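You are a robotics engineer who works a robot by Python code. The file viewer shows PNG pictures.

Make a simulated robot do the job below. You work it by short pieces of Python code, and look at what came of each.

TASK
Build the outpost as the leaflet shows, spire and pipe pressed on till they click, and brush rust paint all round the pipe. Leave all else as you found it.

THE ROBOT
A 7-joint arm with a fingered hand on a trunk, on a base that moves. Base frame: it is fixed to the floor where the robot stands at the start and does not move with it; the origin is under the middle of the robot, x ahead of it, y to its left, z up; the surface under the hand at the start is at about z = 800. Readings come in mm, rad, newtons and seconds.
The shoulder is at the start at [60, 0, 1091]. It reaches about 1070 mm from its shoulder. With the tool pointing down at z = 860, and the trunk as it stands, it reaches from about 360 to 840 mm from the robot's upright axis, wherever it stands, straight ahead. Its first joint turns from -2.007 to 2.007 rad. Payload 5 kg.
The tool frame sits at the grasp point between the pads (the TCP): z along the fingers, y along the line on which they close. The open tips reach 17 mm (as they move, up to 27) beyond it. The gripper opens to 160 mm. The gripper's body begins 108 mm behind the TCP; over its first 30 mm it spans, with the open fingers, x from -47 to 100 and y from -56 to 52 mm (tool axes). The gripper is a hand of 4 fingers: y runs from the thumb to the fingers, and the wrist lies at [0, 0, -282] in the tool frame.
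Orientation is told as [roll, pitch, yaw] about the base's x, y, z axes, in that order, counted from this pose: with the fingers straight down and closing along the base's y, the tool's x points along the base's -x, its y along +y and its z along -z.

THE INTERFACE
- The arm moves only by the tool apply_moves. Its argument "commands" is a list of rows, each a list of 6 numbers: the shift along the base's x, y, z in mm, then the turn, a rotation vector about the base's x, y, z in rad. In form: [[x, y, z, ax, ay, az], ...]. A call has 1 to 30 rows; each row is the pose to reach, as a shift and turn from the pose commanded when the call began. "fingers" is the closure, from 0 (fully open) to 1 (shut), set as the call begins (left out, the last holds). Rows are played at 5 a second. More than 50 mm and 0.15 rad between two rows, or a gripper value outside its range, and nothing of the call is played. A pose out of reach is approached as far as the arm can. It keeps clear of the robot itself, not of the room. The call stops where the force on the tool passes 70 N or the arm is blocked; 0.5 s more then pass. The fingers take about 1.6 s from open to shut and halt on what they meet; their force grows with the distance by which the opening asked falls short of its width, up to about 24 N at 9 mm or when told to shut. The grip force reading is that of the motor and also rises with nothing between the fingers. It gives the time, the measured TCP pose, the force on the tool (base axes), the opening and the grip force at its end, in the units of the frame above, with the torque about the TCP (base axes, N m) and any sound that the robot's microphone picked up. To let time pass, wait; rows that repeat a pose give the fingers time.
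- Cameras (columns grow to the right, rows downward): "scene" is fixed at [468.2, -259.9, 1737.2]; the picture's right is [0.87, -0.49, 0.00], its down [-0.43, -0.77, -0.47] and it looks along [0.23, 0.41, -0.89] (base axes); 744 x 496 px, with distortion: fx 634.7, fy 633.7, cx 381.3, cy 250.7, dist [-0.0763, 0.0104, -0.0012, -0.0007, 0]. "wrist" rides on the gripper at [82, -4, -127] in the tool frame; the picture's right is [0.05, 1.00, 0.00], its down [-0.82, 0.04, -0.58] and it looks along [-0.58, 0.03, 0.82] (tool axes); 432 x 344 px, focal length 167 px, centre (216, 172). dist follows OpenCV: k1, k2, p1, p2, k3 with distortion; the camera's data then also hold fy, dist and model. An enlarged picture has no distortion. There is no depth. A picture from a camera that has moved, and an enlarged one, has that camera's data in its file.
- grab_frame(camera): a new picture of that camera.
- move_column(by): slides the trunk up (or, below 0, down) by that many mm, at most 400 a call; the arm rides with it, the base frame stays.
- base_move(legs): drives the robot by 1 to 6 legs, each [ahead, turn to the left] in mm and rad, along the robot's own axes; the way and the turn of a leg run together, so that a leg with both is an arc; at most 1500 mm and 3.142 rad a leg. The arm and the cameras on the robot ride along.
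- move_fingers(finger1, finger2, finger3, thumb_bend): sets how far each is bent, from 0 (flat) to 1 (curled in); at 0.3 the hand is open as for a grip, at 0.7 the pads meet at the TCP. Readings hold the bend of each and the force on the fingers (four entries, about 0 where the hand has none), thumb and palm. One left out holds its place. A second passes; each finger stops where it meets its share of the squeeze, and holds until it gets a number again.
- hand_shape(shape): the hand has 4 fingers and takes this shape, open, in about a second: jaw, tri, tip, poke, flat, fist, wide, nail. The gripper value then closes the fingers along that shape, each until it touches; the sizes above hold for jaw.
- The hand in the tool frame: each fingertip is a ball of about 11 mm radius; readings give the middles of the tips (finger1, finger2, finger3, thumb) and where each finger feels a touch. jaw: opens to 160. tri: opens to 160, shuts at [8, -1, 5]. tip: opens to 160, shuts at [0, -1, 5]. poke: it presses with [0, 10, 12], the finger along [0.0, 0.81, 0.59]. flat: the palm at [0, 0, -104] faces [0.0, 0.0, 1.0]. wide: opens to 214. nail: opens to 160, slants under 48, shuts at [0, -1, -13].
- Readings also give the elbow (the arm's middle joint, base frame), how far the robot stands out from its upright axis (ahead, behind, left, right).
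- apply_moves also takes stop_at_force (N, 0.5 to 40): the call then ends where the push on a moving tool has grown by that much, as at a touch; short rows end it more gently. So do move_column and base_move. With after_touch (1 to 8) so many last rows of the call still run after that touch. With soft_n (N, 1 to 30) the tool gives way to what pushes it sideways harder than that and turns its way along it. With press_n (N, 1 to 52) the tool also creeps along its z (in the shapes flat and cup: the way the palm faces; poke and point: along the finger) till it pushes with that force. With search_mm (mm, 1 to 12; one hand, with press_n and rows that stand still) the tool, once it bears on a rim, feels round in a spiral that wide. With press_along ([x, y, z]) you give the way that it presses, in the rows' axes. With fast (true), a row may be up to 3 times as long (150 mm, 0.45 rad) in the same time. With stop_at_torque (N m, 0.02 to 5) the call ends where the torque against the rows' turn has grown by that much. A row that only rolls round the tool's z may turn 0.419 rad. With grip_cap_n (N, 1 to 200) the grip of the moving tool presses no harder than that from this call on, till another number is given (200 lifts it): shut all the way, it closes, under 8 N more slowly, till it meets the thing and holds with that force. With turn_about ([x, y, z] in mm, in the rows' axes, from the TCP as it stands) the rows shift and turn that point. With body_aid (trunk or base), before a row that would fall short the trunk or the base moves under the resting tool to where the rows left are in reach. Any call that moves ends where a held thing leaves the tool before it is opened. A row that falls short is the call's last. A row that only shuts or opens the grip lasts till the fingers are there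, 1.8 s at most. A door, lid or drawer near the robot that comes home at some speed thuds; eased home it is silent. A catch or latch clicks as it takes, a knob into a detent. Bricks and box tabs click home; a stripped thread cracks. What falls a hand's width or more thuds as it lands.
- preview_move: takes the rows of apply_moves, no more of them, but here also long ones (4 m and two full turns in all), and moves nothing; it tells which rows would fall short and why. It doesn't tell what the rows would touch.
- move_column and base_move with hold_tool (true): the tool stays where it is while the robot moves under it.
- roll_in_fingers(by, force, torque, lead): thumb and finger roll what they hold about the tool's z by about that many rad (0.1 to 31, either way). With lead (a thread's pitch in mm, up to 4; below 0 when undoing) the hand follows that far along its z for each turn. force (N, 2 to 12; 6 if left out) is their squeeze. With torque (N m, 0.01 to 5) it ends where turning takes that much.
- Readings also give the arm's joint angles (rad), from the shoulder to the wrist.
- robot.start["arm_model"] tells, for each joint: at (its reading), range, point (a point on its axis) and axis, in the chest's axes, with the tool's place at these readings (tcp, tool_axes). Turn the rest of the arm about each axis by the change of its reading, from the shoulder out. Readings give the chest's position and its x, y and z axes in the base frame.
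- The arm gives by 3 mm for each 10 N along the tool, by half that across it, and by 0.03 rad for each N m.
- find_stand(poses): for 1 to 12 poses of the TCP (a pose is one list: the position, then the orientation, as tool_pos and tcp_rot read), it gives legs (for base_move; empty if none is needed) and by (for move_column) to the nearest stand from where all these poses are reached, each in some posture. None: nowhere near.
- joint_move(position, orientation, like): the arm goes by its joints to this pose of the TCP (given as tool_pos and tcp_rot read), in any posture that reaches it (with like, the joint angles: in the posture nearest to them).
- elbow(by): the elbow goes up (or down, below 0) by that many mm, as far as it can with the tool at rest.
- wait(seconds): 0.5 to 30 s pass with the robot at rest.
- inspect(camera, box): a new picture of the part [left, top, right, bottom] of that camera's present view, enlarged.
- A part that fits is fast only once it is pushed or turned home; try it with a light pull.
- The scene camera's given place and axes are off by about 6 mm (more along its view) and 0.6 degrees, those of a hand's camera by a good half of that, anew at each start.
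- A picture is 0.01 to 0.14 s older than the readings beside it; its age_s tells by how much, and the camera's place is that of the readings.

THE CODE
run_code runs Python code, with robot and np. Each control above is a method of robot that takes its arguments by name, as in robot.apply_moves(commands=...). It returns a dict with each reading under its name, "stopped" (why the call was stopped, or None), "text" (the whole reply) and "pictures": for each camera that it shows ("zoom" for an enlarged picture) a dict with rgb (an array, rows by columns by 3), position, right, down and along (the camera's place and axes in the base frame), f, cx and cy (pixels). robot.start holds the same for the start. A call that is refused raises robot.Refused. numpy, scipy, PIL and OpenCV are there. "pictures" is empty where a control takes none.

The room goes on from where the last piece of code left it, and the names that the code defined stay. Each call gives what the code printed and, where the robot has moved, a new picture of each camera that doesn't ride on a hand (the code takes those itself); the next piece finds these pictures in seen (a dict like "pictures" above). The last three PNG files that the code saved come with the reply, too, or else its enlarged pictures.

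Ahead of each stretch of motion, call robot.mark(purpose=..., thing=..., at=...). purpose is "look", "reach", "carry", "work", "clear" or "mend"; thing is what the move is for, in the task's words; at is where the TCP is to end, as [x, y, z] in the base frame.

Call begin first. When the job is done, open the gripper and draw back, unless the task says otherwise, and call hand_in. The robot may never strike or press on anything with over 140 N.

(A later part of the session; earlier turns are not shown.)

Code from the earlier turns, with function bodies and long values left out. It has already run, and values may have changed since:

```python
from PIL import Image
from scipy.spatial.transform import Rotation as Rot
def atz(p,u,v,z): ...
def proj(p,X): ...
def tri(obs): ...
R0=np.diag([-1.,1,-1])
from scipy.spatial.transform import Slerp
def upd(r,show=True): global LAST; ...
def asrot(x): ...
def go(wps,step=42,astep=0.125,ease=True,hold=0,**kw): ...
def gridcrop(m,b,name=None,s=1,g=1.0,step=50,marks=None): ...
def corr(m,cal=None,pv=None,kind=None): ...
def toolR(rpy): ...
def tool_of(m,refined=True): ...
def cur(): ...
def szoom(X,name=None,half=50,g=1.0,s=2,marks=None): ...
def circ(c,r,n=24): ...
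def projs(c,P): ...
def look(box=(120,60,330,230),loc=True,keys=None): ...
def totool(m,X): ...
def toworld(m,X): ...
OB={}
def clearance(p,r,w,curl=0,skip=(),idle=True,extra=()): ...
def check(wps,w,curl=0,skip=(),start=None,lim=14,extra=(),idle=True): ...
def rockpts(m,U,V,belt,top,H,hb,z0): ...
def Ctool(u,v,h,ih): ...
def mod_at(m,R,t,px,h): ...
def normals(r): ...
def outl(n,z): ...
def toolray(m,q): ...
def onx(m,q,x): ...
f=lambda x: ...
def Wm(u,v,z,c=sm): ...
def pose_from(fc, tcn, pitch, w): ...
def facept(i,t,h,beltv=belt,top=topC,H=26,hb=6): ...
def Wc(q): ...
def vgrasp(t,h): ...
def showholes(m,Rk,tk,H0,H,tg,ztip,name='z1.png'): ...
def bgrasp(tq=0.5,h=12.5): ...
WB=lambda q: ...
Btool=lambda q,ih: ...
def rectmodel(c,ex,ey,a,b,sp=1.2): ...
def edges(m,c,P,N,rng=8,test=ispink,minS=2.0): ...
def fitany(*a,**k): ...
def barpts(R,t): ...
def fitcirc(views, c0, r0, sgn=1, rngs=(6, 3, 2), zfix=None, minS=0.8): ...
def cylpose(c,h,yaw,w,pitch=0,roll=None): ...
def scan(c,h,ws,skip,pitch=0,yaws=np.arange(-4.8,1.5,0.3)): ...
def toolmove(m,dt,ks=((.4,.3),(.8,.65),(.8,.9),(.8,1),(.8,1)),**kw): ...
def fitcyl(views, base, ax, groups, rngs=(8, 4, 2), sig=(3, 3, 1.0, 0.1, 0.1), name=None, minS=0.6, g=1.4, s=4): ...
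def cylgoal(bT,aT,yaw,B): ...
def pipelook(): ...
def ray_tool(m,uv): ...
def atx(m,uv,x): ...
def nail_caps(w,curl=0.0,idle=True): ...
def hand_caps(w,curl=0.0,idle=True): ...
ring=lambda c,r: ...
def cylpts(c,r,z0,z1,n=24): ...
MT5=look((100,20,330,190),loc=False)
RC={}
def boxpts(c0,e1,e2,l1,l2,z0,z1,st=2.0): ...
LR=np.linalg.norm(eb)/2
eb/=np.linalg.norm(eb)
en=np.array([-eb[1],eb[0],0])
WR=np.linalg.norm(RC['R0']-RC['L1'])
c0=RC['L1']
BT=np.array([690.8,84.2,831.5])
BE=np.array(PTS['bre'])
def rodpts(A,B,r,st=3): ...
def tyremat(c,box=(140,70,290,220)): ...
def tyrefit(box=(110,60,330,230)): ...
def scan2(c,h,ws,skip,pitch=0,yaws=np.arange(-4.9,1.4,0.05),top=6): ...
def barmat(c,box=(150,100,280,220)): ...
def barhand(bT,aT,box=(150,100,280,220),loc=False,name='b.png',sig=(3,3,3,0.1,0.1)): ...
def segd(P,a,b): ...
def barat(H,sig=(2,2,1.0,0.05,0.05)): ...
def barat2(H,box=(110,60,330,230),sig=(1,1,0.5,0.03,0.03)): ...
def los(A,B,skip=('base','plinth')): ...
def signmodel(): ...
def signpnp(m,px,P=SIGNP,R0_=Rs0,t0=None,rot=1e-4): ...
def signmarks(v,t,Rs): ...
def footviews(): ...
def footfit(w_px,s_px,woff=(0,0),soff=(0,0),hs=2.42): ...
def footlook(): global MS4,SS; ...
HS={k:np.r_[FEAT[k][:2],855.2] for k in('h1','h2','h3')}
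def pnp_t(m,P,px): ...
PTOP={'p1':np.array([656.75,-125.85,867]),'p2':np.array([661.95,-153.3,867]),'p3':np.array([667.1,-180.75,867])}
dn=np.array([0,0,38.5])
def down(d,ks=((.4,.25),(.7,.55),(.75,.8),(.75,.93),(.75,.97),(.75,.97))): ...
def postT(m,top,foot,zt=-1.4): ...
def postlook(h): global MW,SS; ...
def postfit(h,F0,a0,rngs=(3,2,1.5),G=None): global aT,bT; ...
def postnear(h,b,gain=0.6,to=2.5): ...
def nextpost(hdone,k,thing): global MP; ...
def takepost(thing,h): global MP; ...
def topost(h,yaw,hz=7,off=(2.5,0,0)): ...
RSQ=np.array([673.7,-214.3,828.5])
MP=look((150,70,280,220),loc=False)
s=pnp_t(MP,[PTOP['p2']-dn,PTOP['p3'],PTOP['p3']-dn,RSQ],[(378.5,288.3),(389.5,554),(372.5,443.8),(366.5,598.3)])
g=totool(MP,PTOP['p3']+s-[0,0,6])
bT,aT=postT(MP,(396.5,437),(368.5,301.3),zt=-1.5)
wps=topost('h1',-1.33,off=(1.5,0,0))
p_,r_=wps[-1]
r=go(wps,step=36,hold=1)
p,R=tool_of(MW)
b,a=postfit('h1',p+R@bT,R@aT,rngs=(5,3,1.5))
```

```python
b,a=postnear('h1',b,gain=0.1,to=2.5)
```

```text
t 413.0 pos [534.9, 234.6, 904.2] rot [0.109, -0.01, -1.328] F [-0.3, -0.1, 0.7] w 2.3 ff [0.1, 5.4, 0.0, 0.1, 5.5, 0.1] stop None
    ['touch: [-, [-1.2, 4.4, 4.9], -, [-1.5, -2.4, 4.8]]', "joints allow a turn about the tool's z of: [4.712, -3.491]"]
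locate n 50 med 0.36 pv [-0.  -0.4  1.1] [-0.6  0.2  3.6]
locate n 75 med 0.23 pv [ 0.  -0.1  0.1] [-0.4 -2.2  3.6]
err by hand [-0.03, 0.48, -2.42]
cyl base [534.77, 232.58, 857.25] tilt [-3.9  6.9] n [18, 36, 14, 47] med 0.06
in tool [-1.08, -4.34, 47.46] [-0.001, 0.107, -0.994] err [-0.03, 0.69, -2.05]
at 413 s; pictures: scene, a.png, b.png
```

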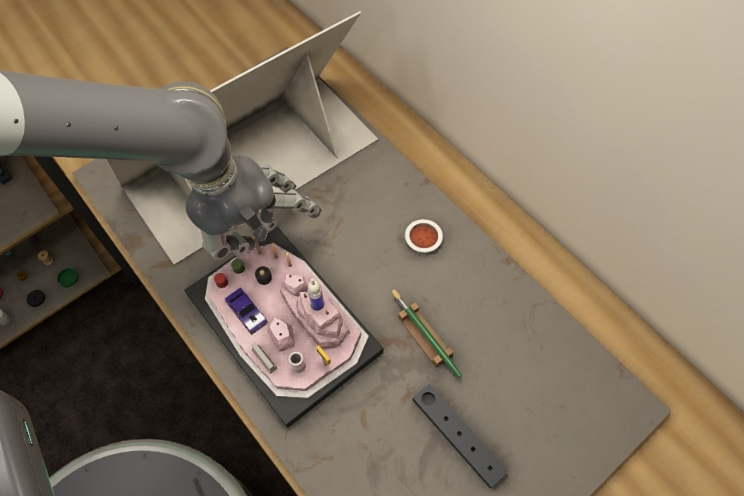

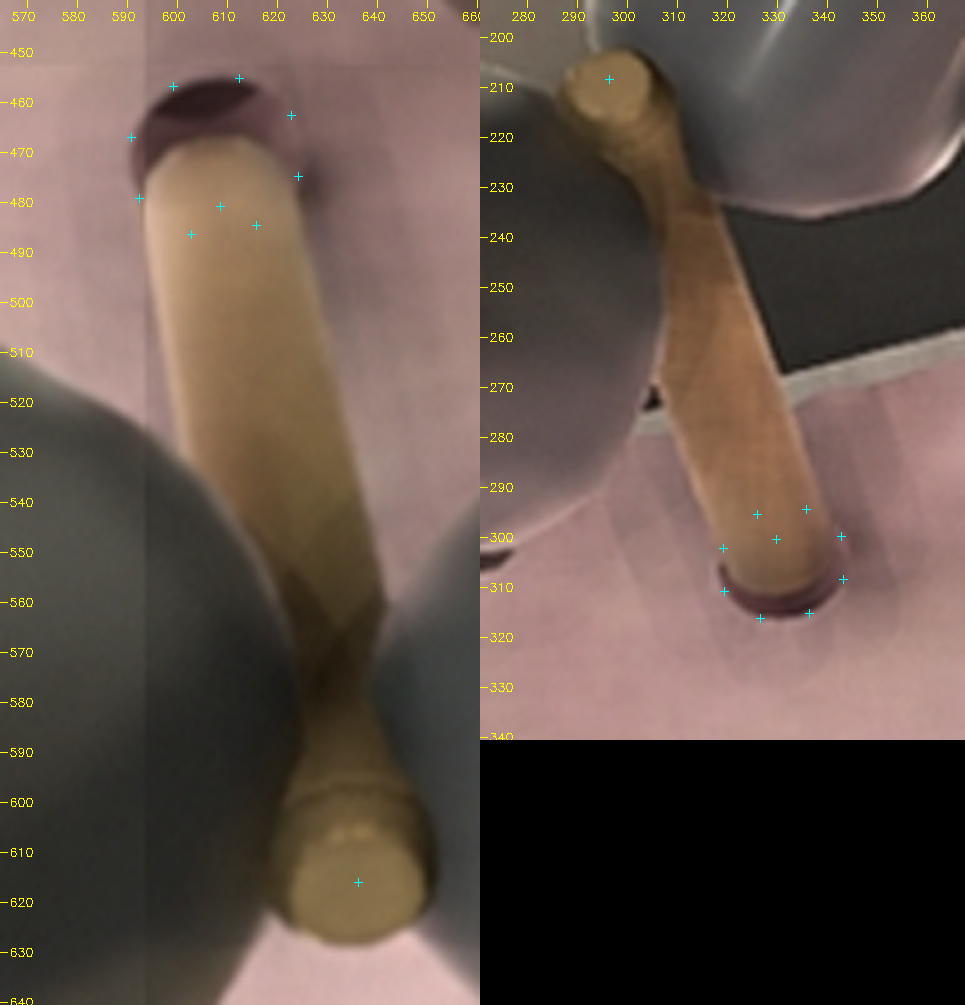

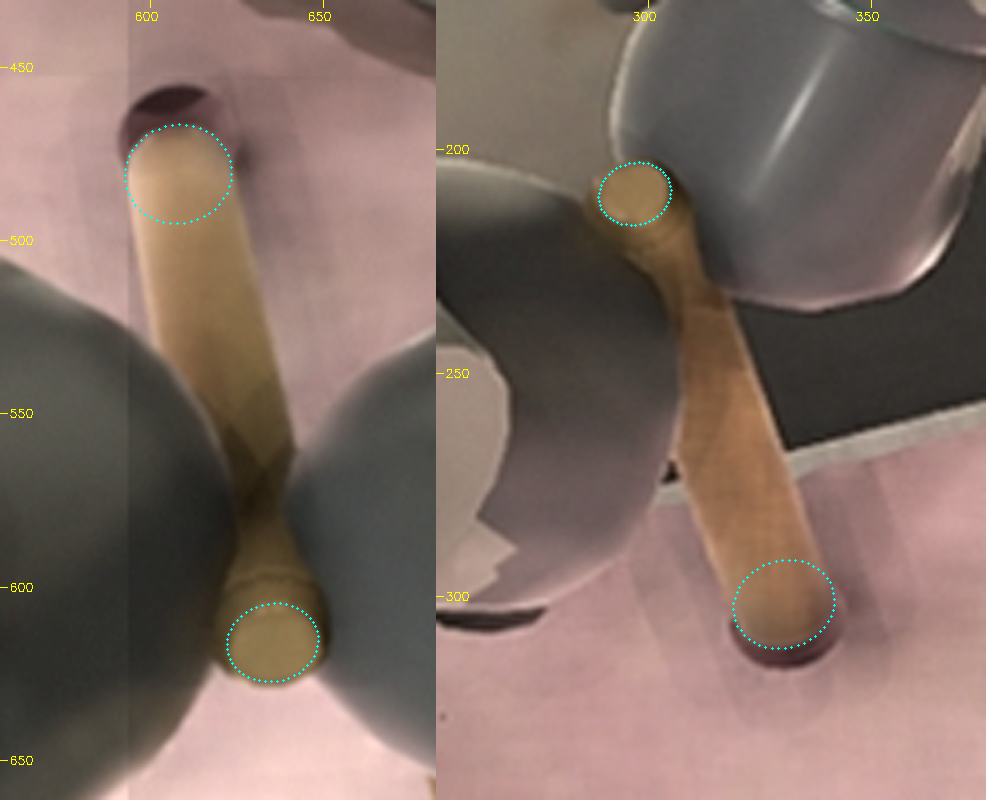

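```python
rows=[[-0.1,0.15,-1.1,0,0,0]]+[[-0.2,0.25,-z,0,0,0] for z in(2.2,3.5,5.5,8,10.5,12.8,14.3)]
r=upd(robot.apply_moves(commands=rows,stop_at_force=2.5)); normals(r)
postlook('h1')
```

```text
t 415.2 pos [535.3, 236.1, 891.0] rot [0.111, -0.01, -1.328] F [0.1, -0.3, 1.6] w 2.6 ff [0.0, 6.1, 0.0, 0.0, 6.3, 0.0] stop stopped in row 8: the force on the tool changed by as much as was asked; the commanded pose now lies on the row's line, as far along as the tool got
    ['touch: [-, [-0.7, 4.3, 3.7], -, [-0.9, -2.2, 4.7]]', "joints allow a turn about the tool's z of: [4.712, -3.665]", "stopped in row 8: the force on the tool changed by as much as was asked; the commanded pose now lies on the row's line, as far along as the tool got"]
  tip 1 len 8.2 side -4 down -17
  tip 3 len 11.0 side -3 down 3
locate n 40 med 0.22 pv [-0.4 -1.3  0.6] [-0.5  1.1  1.2]
locate n 71 med 0.21 pv [ 0.1 -0.1  0.1] [-0.4 -2.3  3.9]
err by hand [-0.89, 0.37, 11.15]
at 415 s; pictures: scene, a.png
```

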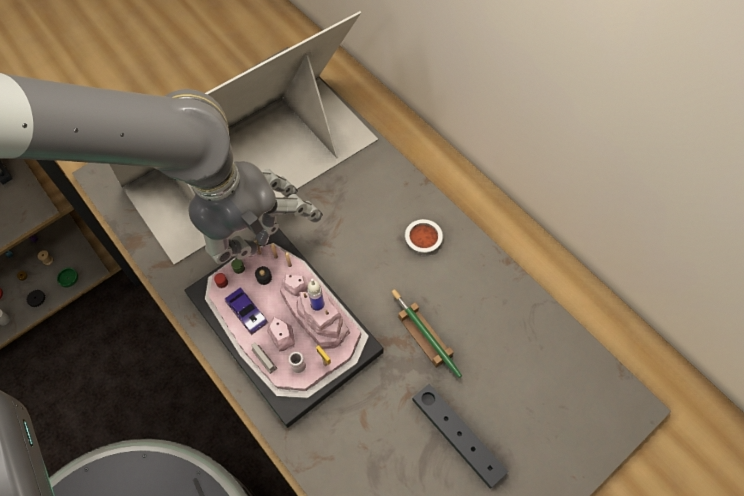

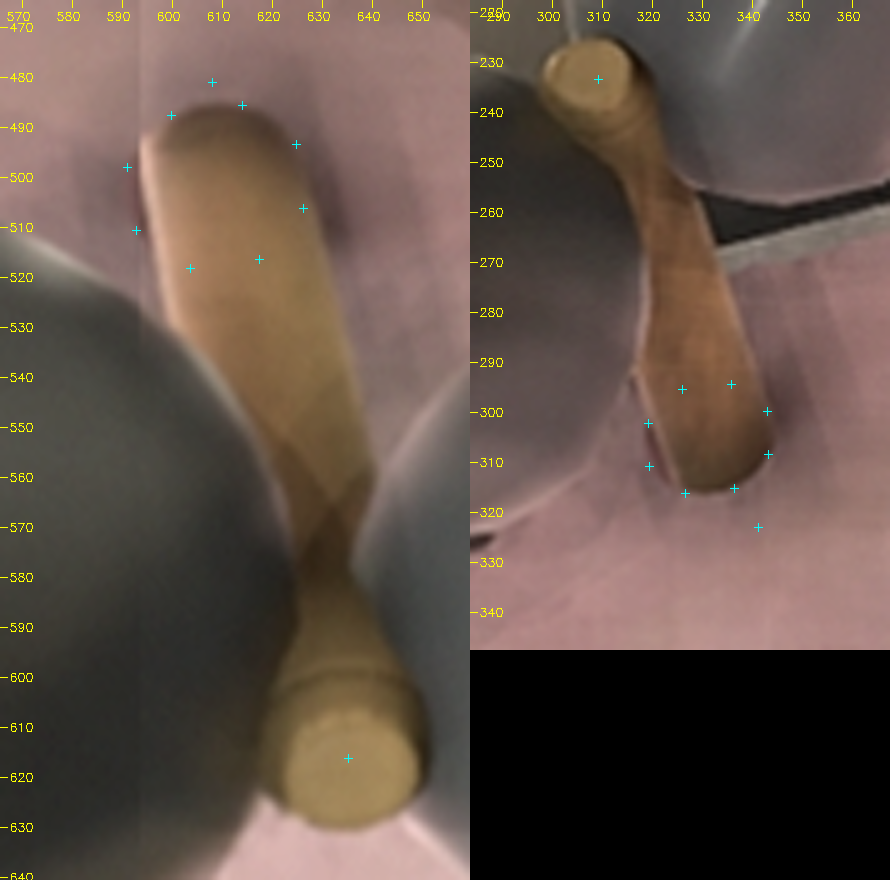

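```python
robot.mark(purpose='clear',thing='third post',at=[535,236,925])
r=upd(robot.apply_moves(commands=[[0,0,0,0,0,0]],fingers=0.9)); print(r['fingertips'])
OB['h1']=cylpts(HS['h1'],3,855,893.5,10); OB.pop('post3',None)
SBR=szoom([700,0,828],None,half=58); gridcrop(SBR,[0,0,9999,9999],'a.png',1.4,1.2,50,marks=projs(corr(SBR),[BT,BE]))
SD=szoom([785,148,822],None,half=25); gridcrop(SD,[0,0,9999,9999],'b.png',2.5,1.0,20)
SPI=szoom([508,37,872],None,half=25); gridcrop(SPI,[0,0,9999,9999],'c.png',3,1.2,20)
```

```text
t 416.7 pos [535.3, 236.1, 890.6] rot [0.111, -0.01, -1.328] F [-0.5, -0.4, -0.6] w 15.8 ff [0.0, 0.0, 0.1, 0.0, 0.0, 0.0] stop None
    ['mean force: [0.08, 0.2, 0.54]', "joints allow a turn about the tool's z of: [4.712, -3.665]"]
[[30.2, 123.1, -13.8], [0.4, 17.7, 6.3], [-30.0, 122.8, -14.4], [-0.2, -21.1, 4.0]]
at 417 s; pictures: scene, a.png, b.png, c.png
```

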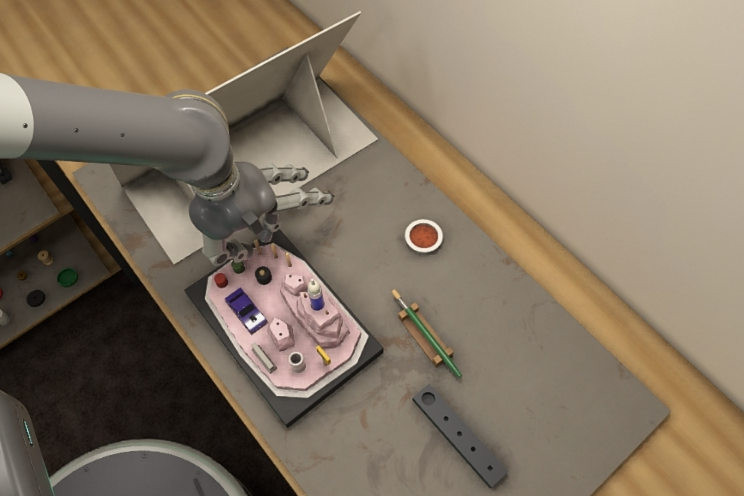

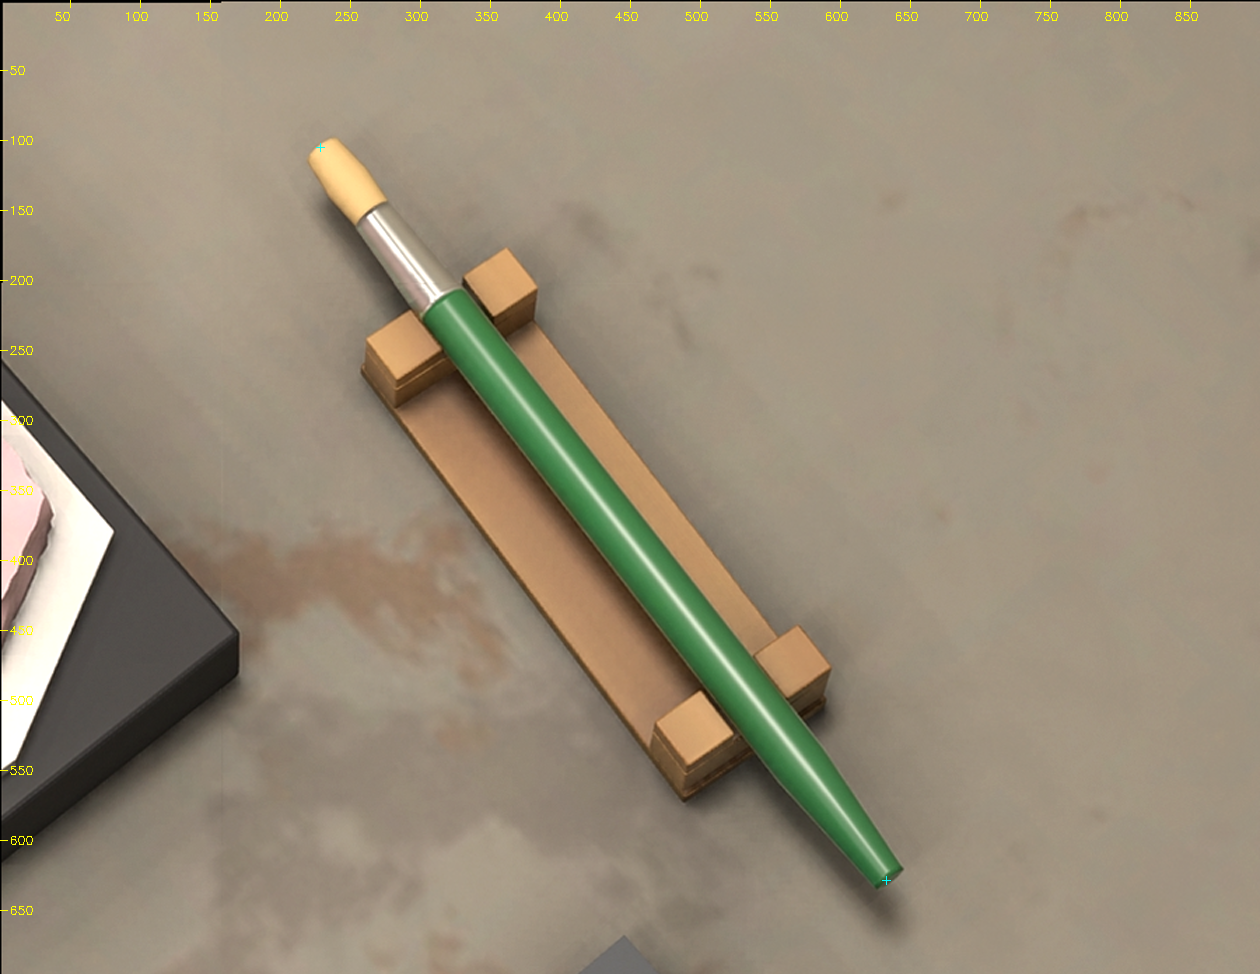

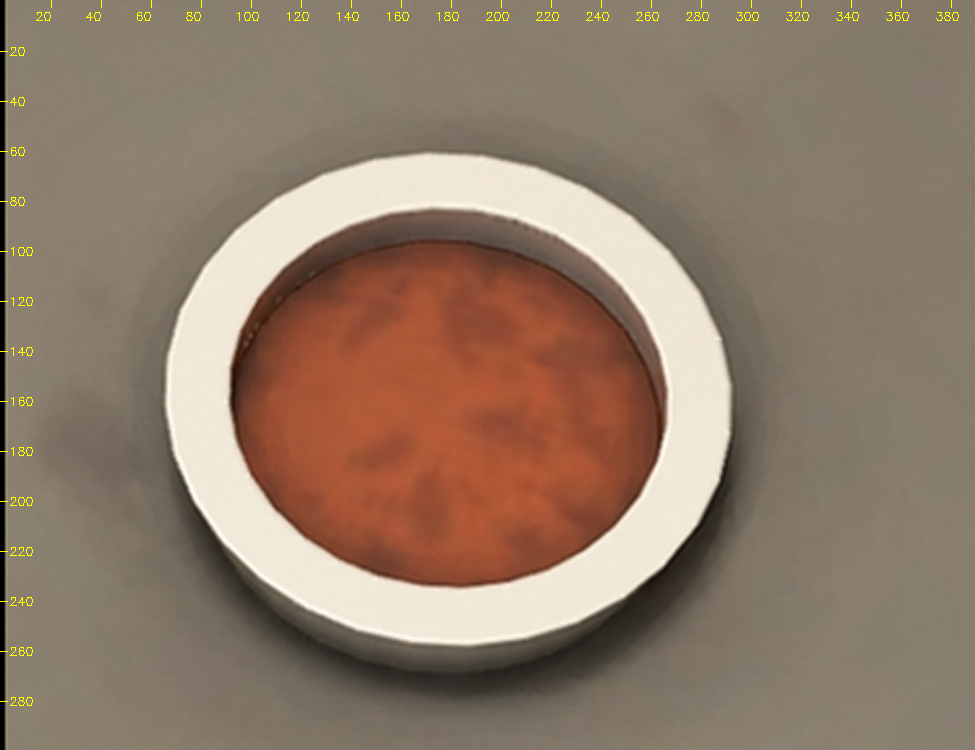

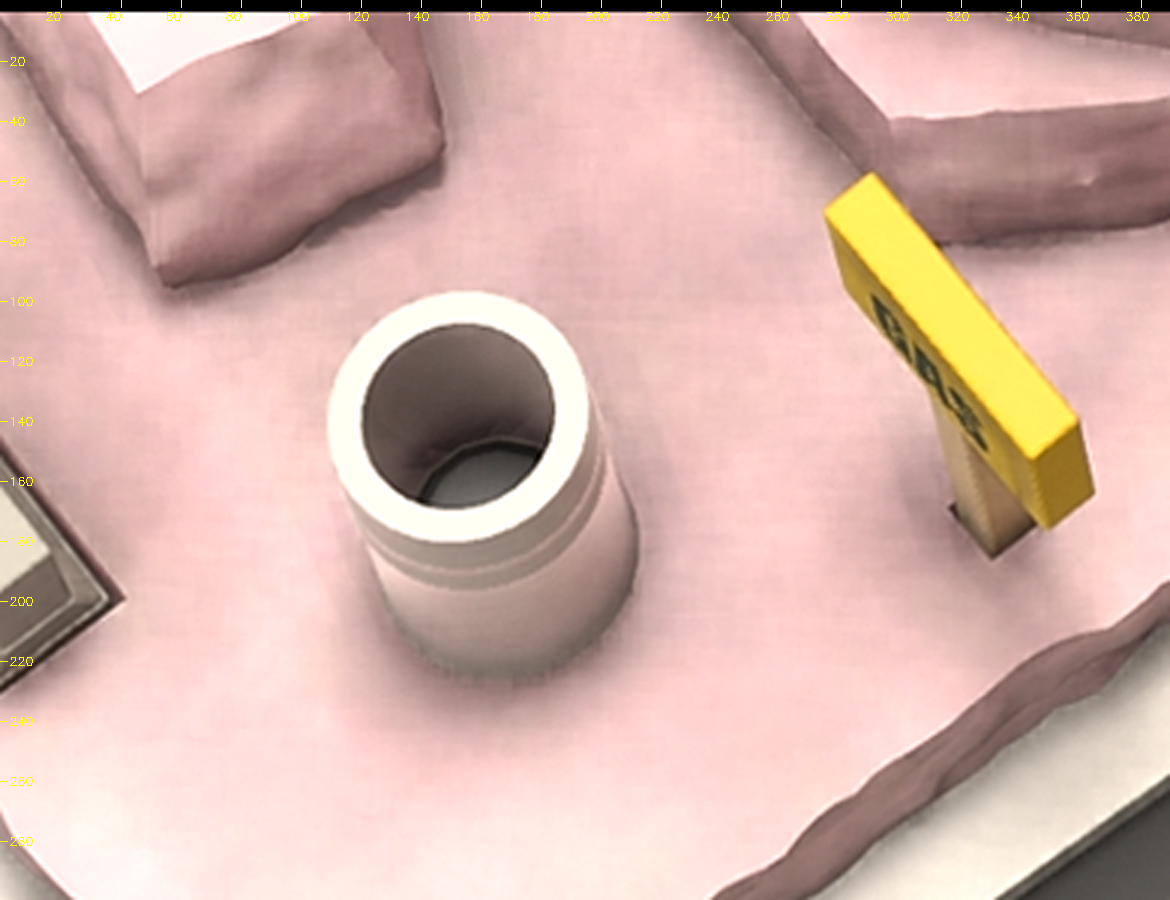

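```python
xo=fitcirc([SD,MT5],np.array([785.4,147.6,826.]),31,sgn=-1,rngs=(8,4,2),minS=0.5)
xi=fitcirc([SD,MT5],xo[:3],23.8,sgn=1,rngs=(8,4,2),minS=0.5)
cd=corr(SD)
for z in(822,820,819,818,817,816): print(z,np.round(projs(cd,circ(np.r_[xi[:2],z],xi[3],72)[0])[:,1].min(),1),end='; ')
cb=corr(SBR); print()
for nm,(l,r_) in dict(tip=((220.5,112),(239,99)),belly=((235,140),(261,121)),bristle0=((254.5,161),(275.5,144.5)),ferr1=((302,225),(330,206.5)),mid=((432,401),(463,378)),taper=((555,559),(588,535)),end=((626,634),(645,620.5))).items():
    A,B=atz(cb,*l,832),atz(cb,*r_,832); M=(A+B)/2; print(nm,np.round(M,1),'s %.1f'%np.linalg.norm(M-BT),'r %.2f'%(abs((B-A)@en)/2))
# rest floor: outer bottom corner and floor top at the front-left post
for z in(813.3,815,816,817,818,830.3,831): print(z,np.round(proj(cb,np.r_[RC['fL2'][:2],z]),1),np.round(proj(cb,np.r_[RC['L2'][:2],z]),1))
gridcrop(SBR,[440,440,620,590],'a.png',6,1.3,10); gridcrop(SBR,[240,200,380,310],'b.png',7,1.3,10)
xp=fitcirc([SPI],np.array([508.39,37.41,889]),10,sgn=-1,rngs=(4,2),zfix=889,minS=0.3); xp=fitcirc([SPI],np.array([508.39,37.41,889]),7.4,sgn=1,rngs=(4,2),zfix=889,minS=0.3)
```

```text
circle [785.85, 148.54, 824.36, 31.08] n [48, 48] med 0.13
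circle [785.93, 148.6, 824.16, 23.98] n [48, 48] med 0.10
822 86.9; 820 90.5; 819 92.4; 818 94.2; 817 96.0; 816 97.8; 
tip [690.8  83.7 832. ] s 0.7 r 3.04
belly [691.4  75.2 832. ] s 9.0 r 4.32
bristle0 [692.1  67.6 832. ] s 16.6 r 3.57
ferr1 [694.6  46.1 832. ] s 38.3 r 4.44
mid [699.5 -10.5 832. ] s 95.0 r 5.00
taper [704.7 -60.1 832. ] s 145.0 r 5.18
end [707.4 -84.7 832. ] s 169.7 r 2.93
813.3 [484.3 570.3] [280.3 296.2]
815 [484.8 568.2] [280.5 293.7]
816 [485.1 567. ] [280.6 292.3]
817 [485.4 565.7] [280.8 290.8]
818 [485.8 564.5] [280.9 289.4]
830.3 [489.7 548.9] [282.3 271.3]
831 [489.9 548. ] [282.4 270.2]
circle [507.44, 37.87, 889.0, 9.97] n [48] med 0.02
circle [507.44, 37.87, 889.0, 7.43] n [48] med 0.02
at 417 s; pictures: a.png, b.png
```

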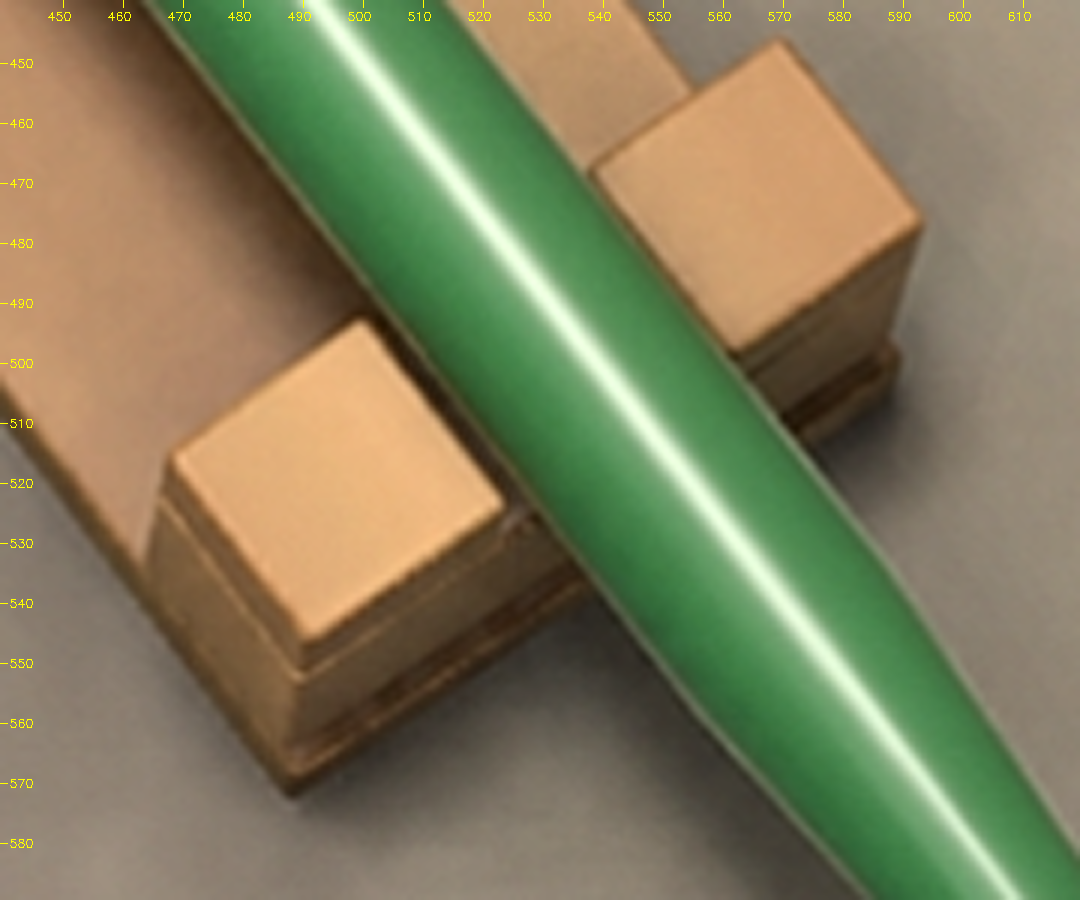

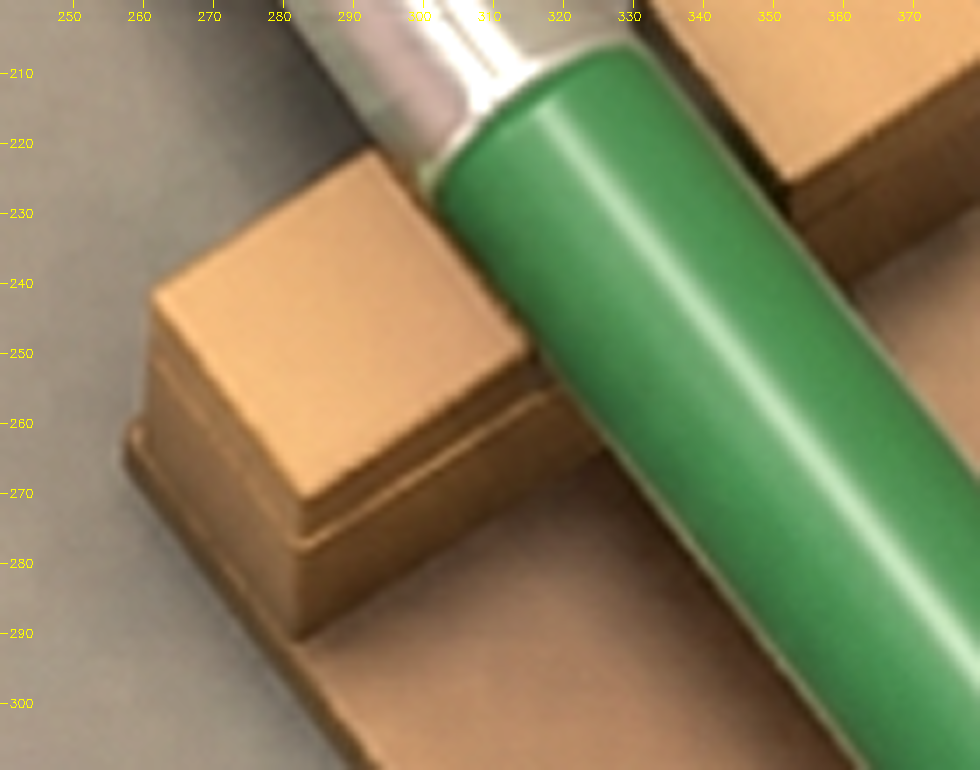

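```python
BT=np.array([690.8,84.2,831.5]); BE=np.array([707.4,-84.7,831.5]); bw_=(BT-BE)/np.linalg.norm(BT-BE); psi0=np.arctan2(-bw_[1],-bw_[0]); print(psi0)
OB['rest']=np.vstack([boxpts(c0-eb*1,eb,en,LR+2,WR,813,816.5,2.5)]+[boxpts(c0+eb*a+en*b_,eb,en,10,10,813,831) for a in(0,LR-10) for b_ in (0,WR-10)])
OB['brush']=rodpts(BT,BE,5)
def asR(R): return Rot.from_matrix(R@R0.T)
def lowest(p,R,w,cu): return min((min((p+R@a)[2],(p+R@b)[2])-r,n) for n,a,b,r in hand_caps(w,cu))
Gt=np.array([0,-1.0,5.2]); SG_=98
for al in(0.785,0.87):
  for rho in(0.055,0.13):
    Rp=Rot.from_rotvec(-bw_*rho).as_matrix()@toolR((0,al,psi0)); pp=BT-bw_*SG_-Rp@Gt
    print(al,rho,np.round(asR(Rp).as_euler('xyz'),3),'y axis',np.round(Rp[:,1],2),[lowest(pp,Rp,w,cu) for w,cu in((24,0),(6,0.8),(6,1.65))],{n:(round(v[0],1),v[1]) for n,v in clearance(pp,asR(Rp),24,0,skip=('brush',)).items() if v[0]<25})
al=0.8; rho=0.12
Rp=Rot.from_rotvec(-bw_*rho).as_matrix()@toolR((0,al,psi0)); pp=BT-bw_*SG_-Rp@Gt
dT=Rp.T@bw_; tipT=Gt+dT*SG_; print(dT,tipT)
```

```text
-1.4728279540911484
0.785 0.055 [ 0.1  0.8 -1.4] y axis [1.  0.1 0.1] [(np.float64(816.4476728760609), 'thnail'), (np.float64(811.7758566287123), 'idle-30'), (np.float64(803.8237838245947), 'idle-30')] {'rack': (np.float64(23.1), 'thmid'), 'rest': (np.float64(3.8), 'thtip')}
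0.785 0.13 [ 0.2  0.8 -1.3] y axis [1.  0.1 0.1] [(np.float64(814.718128962096), 'thnail'), (np.float64(815.8848362456732), 'thnail'), (np.float64(811.3352474581777), 'idle-30')] {'rack': (np.float64(20.7), 'thmid'), 'rest': (np.float64(2.2), 'thtip')}
0.87 0.055 [ 0.1  0.9 -1.4] y axis [1.  0.1 0.1] [(np.float64(816.338287615461), 'idle-30'), (np.float64(809.4536681630881), 'idle-30'), (np.float64(802.1387599949418), 'idle-30')] {'rack': (np.float64(19.8), 'thmid'), 'rest': (np.float64(3.8), 'thtip')}
0.87 0.13 [ 0.2  0.9 -1.3] y axis [1.  0.1 0.1] [(np.float64(815.1960522759754), 'thnail'), (np.float64(816.3627595595526), 'thnail'), (np.float64(809.661911756382), 'idle-30')] {'rack': (np.float64(16.5), 'thprox'), 'rest': (np.float64(2.2), 'thtip')}
[ 0.7 -0.   0.7] [68.3 -1.  75.5]
at 417 s; pictures: none, as the robot has not moved
```

```python
al=0.785; rho=0.09
Rp=Rot.from_rotvec(-bw_*rho).as_matrix()@toolR((0,al,psi0)); pp=BT+[0,0,0.7]-bw_*SG_-Rp@Gt
dT=Rp.T@bw_; tipT=Gt+dT*SG_
PIPE=np.array([508.39,37.41,855.2])
def minrot(a,b):
    v=np.cross(a,b); s=np.linalg.norm(v); return np.eye(3) if s<1e-9 else Rot.from_rotvec(v/s*np.arctan2(s,a@b)).as_matrix()
def bpose(tip,d,psi):
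    # tool pose that puts the bristle tip at tip, brush pointing along d, hand heading psi
    Rn=toolR((0,-(np.pi/2-al),psi)); Rn=minrot(Rn@dT,np.array([0,0,-1.]))@Rn
    R=minrot(np.array([0,0,-1.]),np.array(d)/np.linalg.norm(d))@Rn
    return np.array(tip)-R@tipT,R
def ppose(az,z,rad,lam,psi):
    u=np.array([np.cos(az),np.sin(az),0]); d=-u*np.sin(lam)-np.array([0,0,np.cos(lam)])
    return bpose(np.r_[PIPE[:2]+u[:2]*rad,z],d,psi)
def bcaps(): return [('bristle',tipT-dT*4,tipT-dT*14,4.3),('ferrule',tipT-dT*20,tipT-dT*38,4.4),('handle',tipT-dT*40,tipT-dT*166,5)]
for psi in(-4.71,-4.9,-5.1,0.68,0.9):
    worst={}; ds=[]
    for az in np.radians(np.arange(0,360,15)):
        for z in(859,875,888):
            p,R=ppose(az,z,12,0.2,psi); ds.append(np.linalg.norm(p+R@[0,0,-282]-[61,0,1091]))
            for n,v in clearance(p,asR(R),6,1.65,skip=('pipe','base','brush'),extra=bcaps()).items():
                if n not in worst or v[0]<worst[n][0]: worst[n]=(round(float(v[0]),1),v[1],round(np.degrees(az)),z)
    print(psi,round(min(ds)),sorted(worst.items(),key=lambda kv:kv[1][0])[:5])
```

```text
-4.71 411 [('sign', (5.5, 'handle', 0, 859)), ('rockC', (12.9, 'bristle', 90, 859)), ('barrier', (13.7, 'ferrule', 165, 859)), ('tower', (15.1, 'thtip', 45, 859)), ('plinth', (22.4, 'bristle', 180, 859))]
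-4.9 374 [('sign', (5.5, 'handle', 0, 859)), ('rockC', (12.9, 'bristle', 90, 859)), ('barrier', (13.7, 'ferrule', 165, 859)), ('tower', (17.5, 'thtip', 45, 859)), ('plinth', (22.4, 'bristle', 180, 859))]
-5.1 333 [('sign', (5.5, 'handle', 0, 859)), ('rockC', (12.9, 'bristle', 90, 859)), ('barrier', (13.7, 'ferrule', 165, 859)), ('tower', (20.0, 'thnail', 45, 875)), ('plinth', (22.4, 'bristle', 180, 859))]
0.68 236 [('sign', (5.5, 'handle', 0, 859)), ('rockC', (12.9, 'bristle', 90, 859)), ('barrier', (13.7, 'ferrule', 165, 859)), ('plinth', (22.4, 'bristle', 180, 859)), ('slab', (22.6, 'ferrule', 15, 859))]
0.9 277 [('sign', (5.5, 'handle', 0, 859)), ('rockC', (12.9, 'bristle', 90, 859)), ('barrier', (13.7, 'ferrule', 165, 859)), ('plinth', (22.4, 'bristle', 180, 859)), ('slab', (22.6, 'ferrule', 15, 859))]
at 417 s; pictures: none, as the robot has not moved
```

```python
PSI=-4.75; DISH=np.array([785.9,148.6,817.8])
p,r_=cur()
W=[(p+[0,0,35],r_),((700,180,950),(0.09,0.2,-1.4)),((705,20,900),asR(Rp)),(pp,asR(Rp)),(pp+[0,0,60],asR(Rp)),((725,0,950),(0.06,0.2,-2.2)),((740,20,955),(0.06,0,-3.2)),((760,50,955),(0.06,-0.1,-4.2))]
pd,Rd=bpose(DISH,[0,0.35,-1],PSI); W+=[(pd+[0,0,35],asR(Rd)),(pd,asR(Rd))]
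pq,Rq=ppose(-np.pi/2,900,25,0.15,PSI); W+=[(pd+[0,0,60],asR(Rd)),((700,-30,1000),asR(Rq)),(pq,asR(Rq))]
for az in np.radians(np.arange(-90,271,30)):
    a,b=ppose(az,860,12,0.17,PSI); W.append((a,asR(b)))
p0,r0=cur(); rows=[[float(x) for x in np.r_[np.array(a)-p0,(asrot(b)*r0.inv()).as_rotvec()]] for a,b in W]
print(len(rows)); print(robot.preview_move(commands=rows)['text'])
```

```text
26
every row is in reach
fingertips at the last pose, as now bent (base frame): [[382.0, -20.0, 944.0], [489.0, 10.0, 956.0], [384.0, 15.0, 993.0], [528.0, 7.0, 957.0]]
at 417 s; pictures: scene
```

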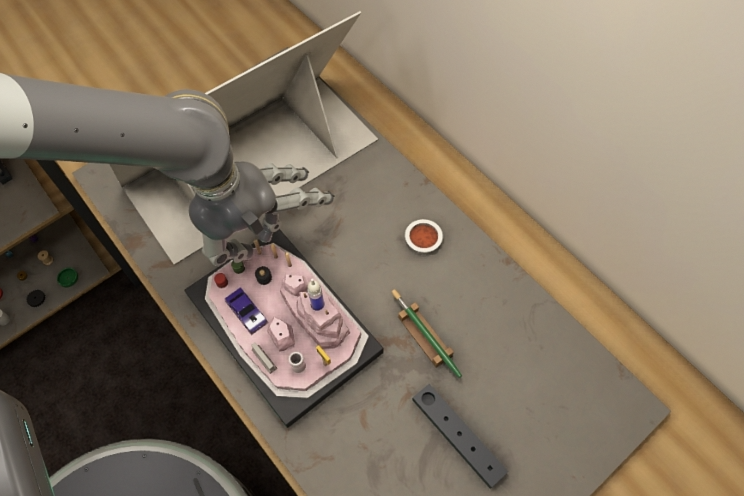

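```python
p,r_=cur(); RP=asR(Rp); sl=Slerp([0,1],Rot.concatenate([r_,RP]))
wps=[(p+[0,0,32],r_),(p+[35,0,48],r_),((680,205,940),sl(0.2)),((712,110,925),sl(0.55)),((704,20,885),sl(0.92)),(pp+[0,0,28],RP)]
check(wps[:2],16,0,lim=12); check(wps+[(pp,RP)],24,0,skip=('h1','h2','green','base','tyre1','tyre2'),lim=25)
robot.mark(purpose='reach',thing='brush',at=[float(x) for x in pp])
r=go(wps,step=34,astep=0.11,hold=1,fingers=0.86); print(r['fingertips'],r['joint angles'],r['elbow'])
MB1=look((130,30,310,260),loc=False); gridcrop(MB1,[0,0,9999,9999],'a.png',0.75,1.1,100,marks=projs(corr(MB1),[BT,BE,BT-bw_*98]+[RC[k]+[0,0,0.7] for k in RC]))
```

```text
clear: {'h1': (3.7, 'thtip', [535, 235, 899]), 'h2': (11.3, 'f2tip', [535, 235, 899]), 'green': (11.6, 'thtip', [535, 235, 899])}
clear: {'rest': (3.7, 'thtip', [701, -17, 836]), 'brush': (6.0, 'thtip', [701, -17, 836]), 'rack': (22.5, 'thmid', [701, -17, 836])}
t 420.0 pos [702.9, -15.8, 863.2] rot [0.125, 0.78, -1.386] F [0.2, 0.0, 0.1] w 21.9 ff [0.1, 0.0, 0.0, 0.0, 0.0, 0.0] stop None
    ["joints allow a turn about the tool's z of: [5.236, -2.443]"]
[[29.9, 125.3, -14.8], [-0.2, 21.0, 6.3], [-30.3, 124.9, -15.3], [0.3, -24.1, 4.0]] [0.126, 1.012, -0.339, 1.253, 0.487, 1.735, -1.459] [404.9, -57.0, 1268.0]
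at 420 s; pictures: scene, a.png
```

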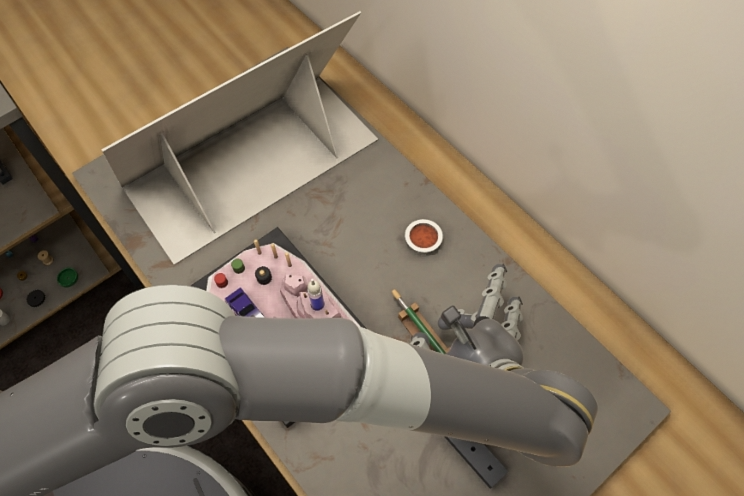

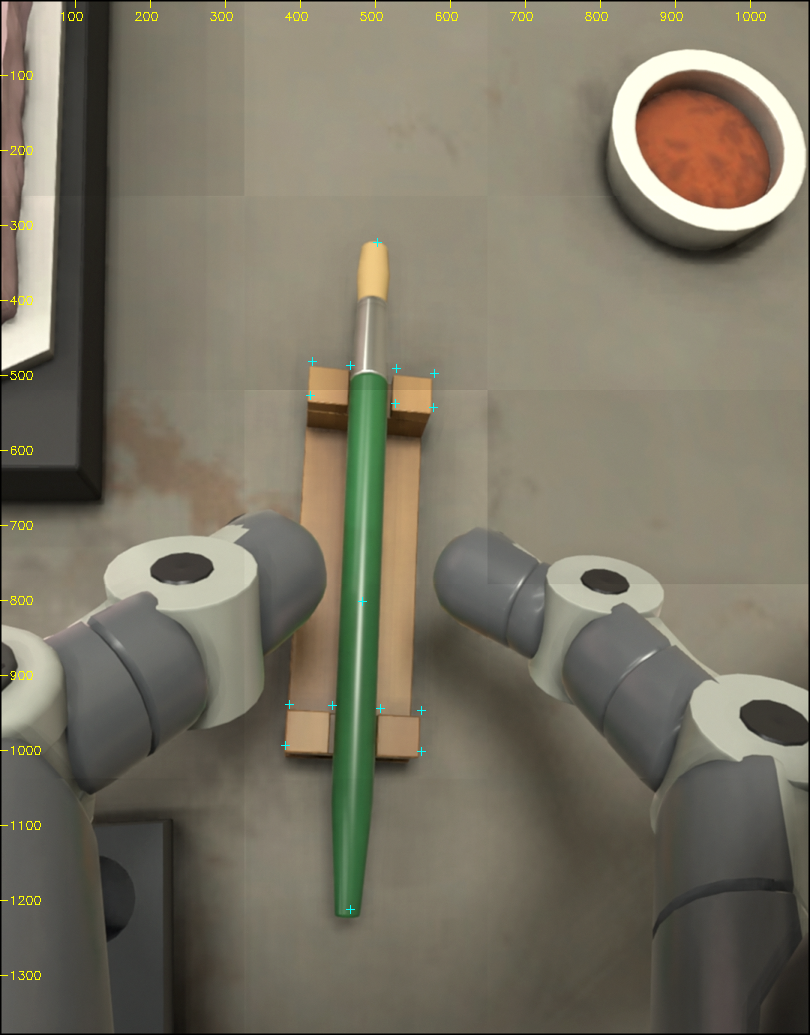

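```python
RK=['L1','L0','L2','R1','R0','R3','R2','fL0','fL1','fL2','fR0','fR1','fR2']
s=pnp_t(MB1,[np.r_[RC[k][:2],831] for k in RK],[(412,488),(464,493),(409,535),(524,498),(577,504),(575,550),(523,545),(382,947),(439,948),(380,1003),(502,953),(559,955),(558,1010)])
c=corr(MB1); print([np.round(atz(c,*q,831.5+s[2])-s,1) for q in[(499.5,321),(481.5,805),(463,1220)]])
G=atz(c,481.5,805,831.5+s[2]); p,R=tool_of(MB1); d=G+[0,0,0.9]-R@Gt-p; print(totool(MB1,G),d)
d[0]-=0.6
r=down(d,((.4,.25),(.7,.55),(.75,.78),(.75,.9),(.75,.96),(.75,.96)))
MB2=look((130,30,310,300),loc=False); gridcrop(MB2,[300,250,700,1450],'a.png',0.85,1.1,50,marks=projs(corr(MB2),[toworld(MB2,Gt)]))
```

```text
shift [-0.39, -1.54, -0.15] rms 0.87
[array([690.5,  86.2, 831.5]), array([700.6, -12.4, 831.5]), array([707.4, -84.6, 831.5])]
[-20.   -4.3  25.3] [ -0.7   0.  -27.6]
t 421.8 pos [700.6, -16.5, 837.8] rot [0.126, 0.778, -1.386] F [0.0, 0.6, 0.1] w 21.9 ff [0.0, 0.1, 0.0, 0.0, 0.0, 0.0] stop None
    ["joints allow a turn about the tool's z of: [5.236, -2.443]"]
at 422 s; pictures: scene, a.png
```

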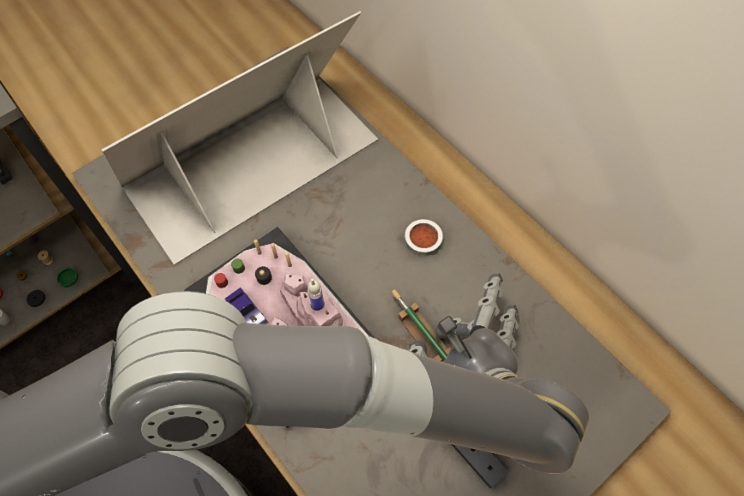

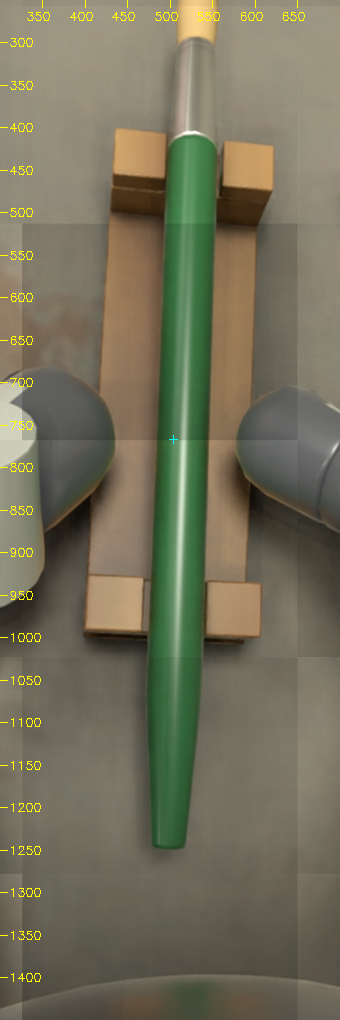

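```python
gridcrop(MB2,[410,380,640,500],'a.png',4,1.2,10); gridcrop(MB2,[380,900,630,1020],'b.png',4,1.2,10); gridcrop(MB2,[480,180,590,320],'c.png',5,1.2,10)
```

```text
at 422 s; pictures: a.png, b.png, c.png
```

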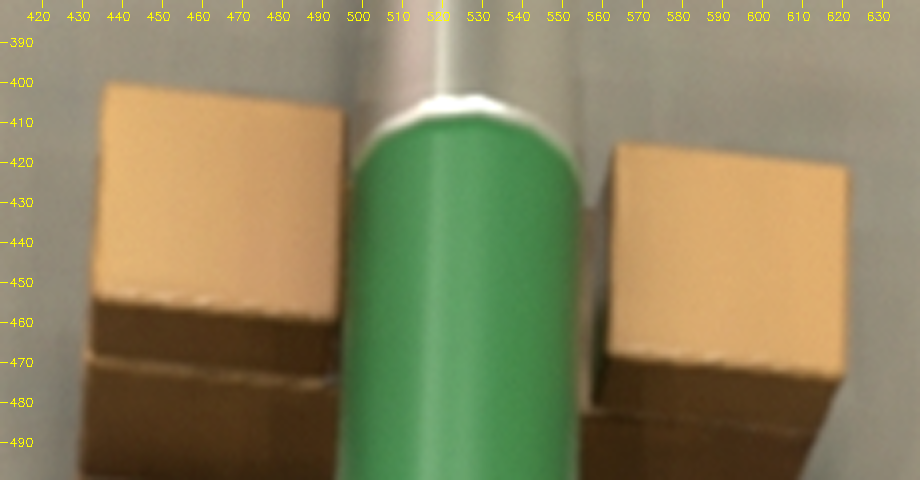

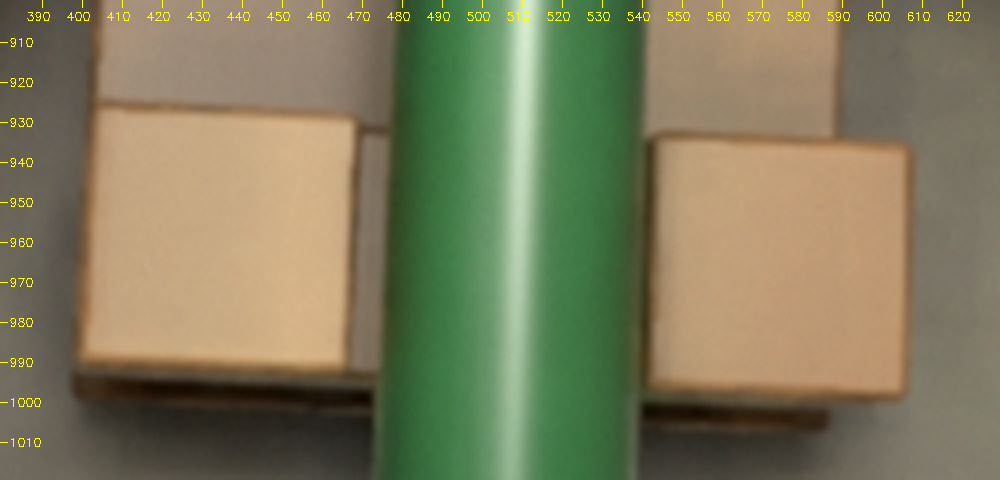

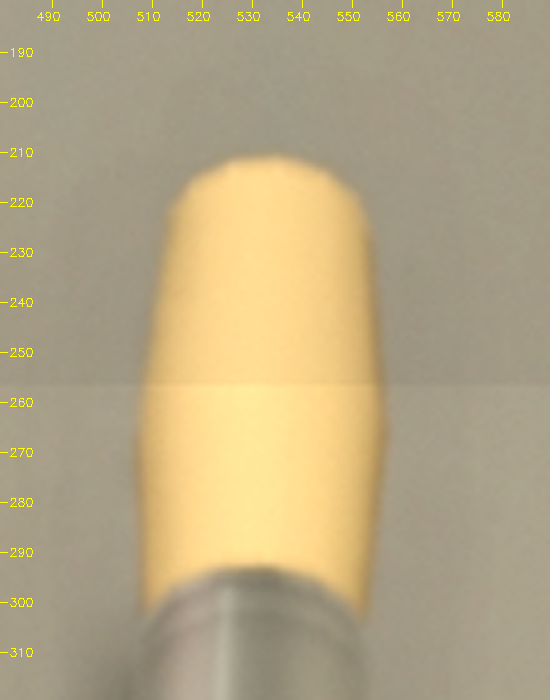

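```python
pxs=[(435.5,400),(495.5,406.3),(432.5,454),(563.5,414.7),(622.5,421),(620.5,473.5),(561,467.5),(403,925),(469.5,928.5),(399,990.5),(543,932.5),(608,935.5),(606,999.5)]
s=pnp_t(MB2,[np.r_[RC[k][:2],831] for k in RK],pxs)
c=corr(MB2); zb=831.5+s[2]
A_,B_=atz(c,534,223.5,zb),atz(c,498.5,1247,zb); print(A_-s,B_-s,np.linalg.norm(A_-B_))
At,Bt=totool(MB2,A_),totool(MB2,B_); d_=(At-Bt)/np.linalg.norm(At-Bt); q=Bt+d_*((Gt-Bt)@d_); print('axis near pads',np.round(q,2),'off',np.round(tool_of(MB2)[1]@(q-Gt),2),'dir',np.round(d_,3),'s',np.linalg.norm(At-q))
# independent look at the axis height from two wrist views and the scene
print(tri([(corr(SBR),229.7,105.5),(c,534,223.5)]), tri([(corr(SBR),635.5,627.3),(c,498.5,1247)]), tri([(corr(SBR),490,547),(c,399,990.5)]), tri([(corr(SBR),283,270.5),(c,432.5,454)]))
```

```text
shift [-0.1, -0.62, 0.45] rms 0.81
[690.7  84.3 831.5] [707.5 -85.  831.5] 170.14538587866616
axis near pads [-2.   0.9  7.2] off [ 2.2  0.2 -2.6] dir [ 0.7 -0.   0.7] s 98.7870888337989
(array([690.7,  83.6, 832.2]), [np.float64(0.07032032481850835), np.float64(0.07032032481863687)]) (array([707. , -85.2, 834. ]), [np.float64(0.11275502778504734), np.float64(0.11275502778495962)]) (array([687.3, -50.7, 832.7]), [np.float64(0.29993339704440514), np.float64(0.2999333970443497)]) (array([679.8,  37.4, 831.2]), [np.float64(0.19867087418132917), np.float64(0.19867087418131993)])
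at 422 s; pictures: none, as the robot has not moved
```

```python
r=upd(robot.apply_moves(commands=[[0.6,0,-0.9,0,0,0],[1.0,0,-1.6,0,0,0],[1.0,0,-1.6,0,0,0]],stop_at_force=2.5))
MB2=look((130,30,310,300),loc=False)
Image.fromarray(np.vstack([gridcrop(MB2,[390,380,640,500],None,4,1.2,10),gridcrop(MB2,[370,900,620,1020],None,4,1.2,10)])).save('a.png')
gridcrop(MB2,[400,180,640,1300],'b.png',0.9,1.1,50,marks=projs(corr(MB2),[toworld(MB2,Gt)]))
```

```text
t 422.8 pos [701.1, -18.1, 835.1] rot [0.123, 0.779, -1.39] F [0.4, -0.2, 0.6] w 21.9 ff [0.0, 0.0, 0.0, 0.1, 0.0, 0.0] stop None
    ["joints allow a turn about the tool's z of: [5.236, -2.443]"]
at 423 s; pictures: scene, a.png, b.png
```

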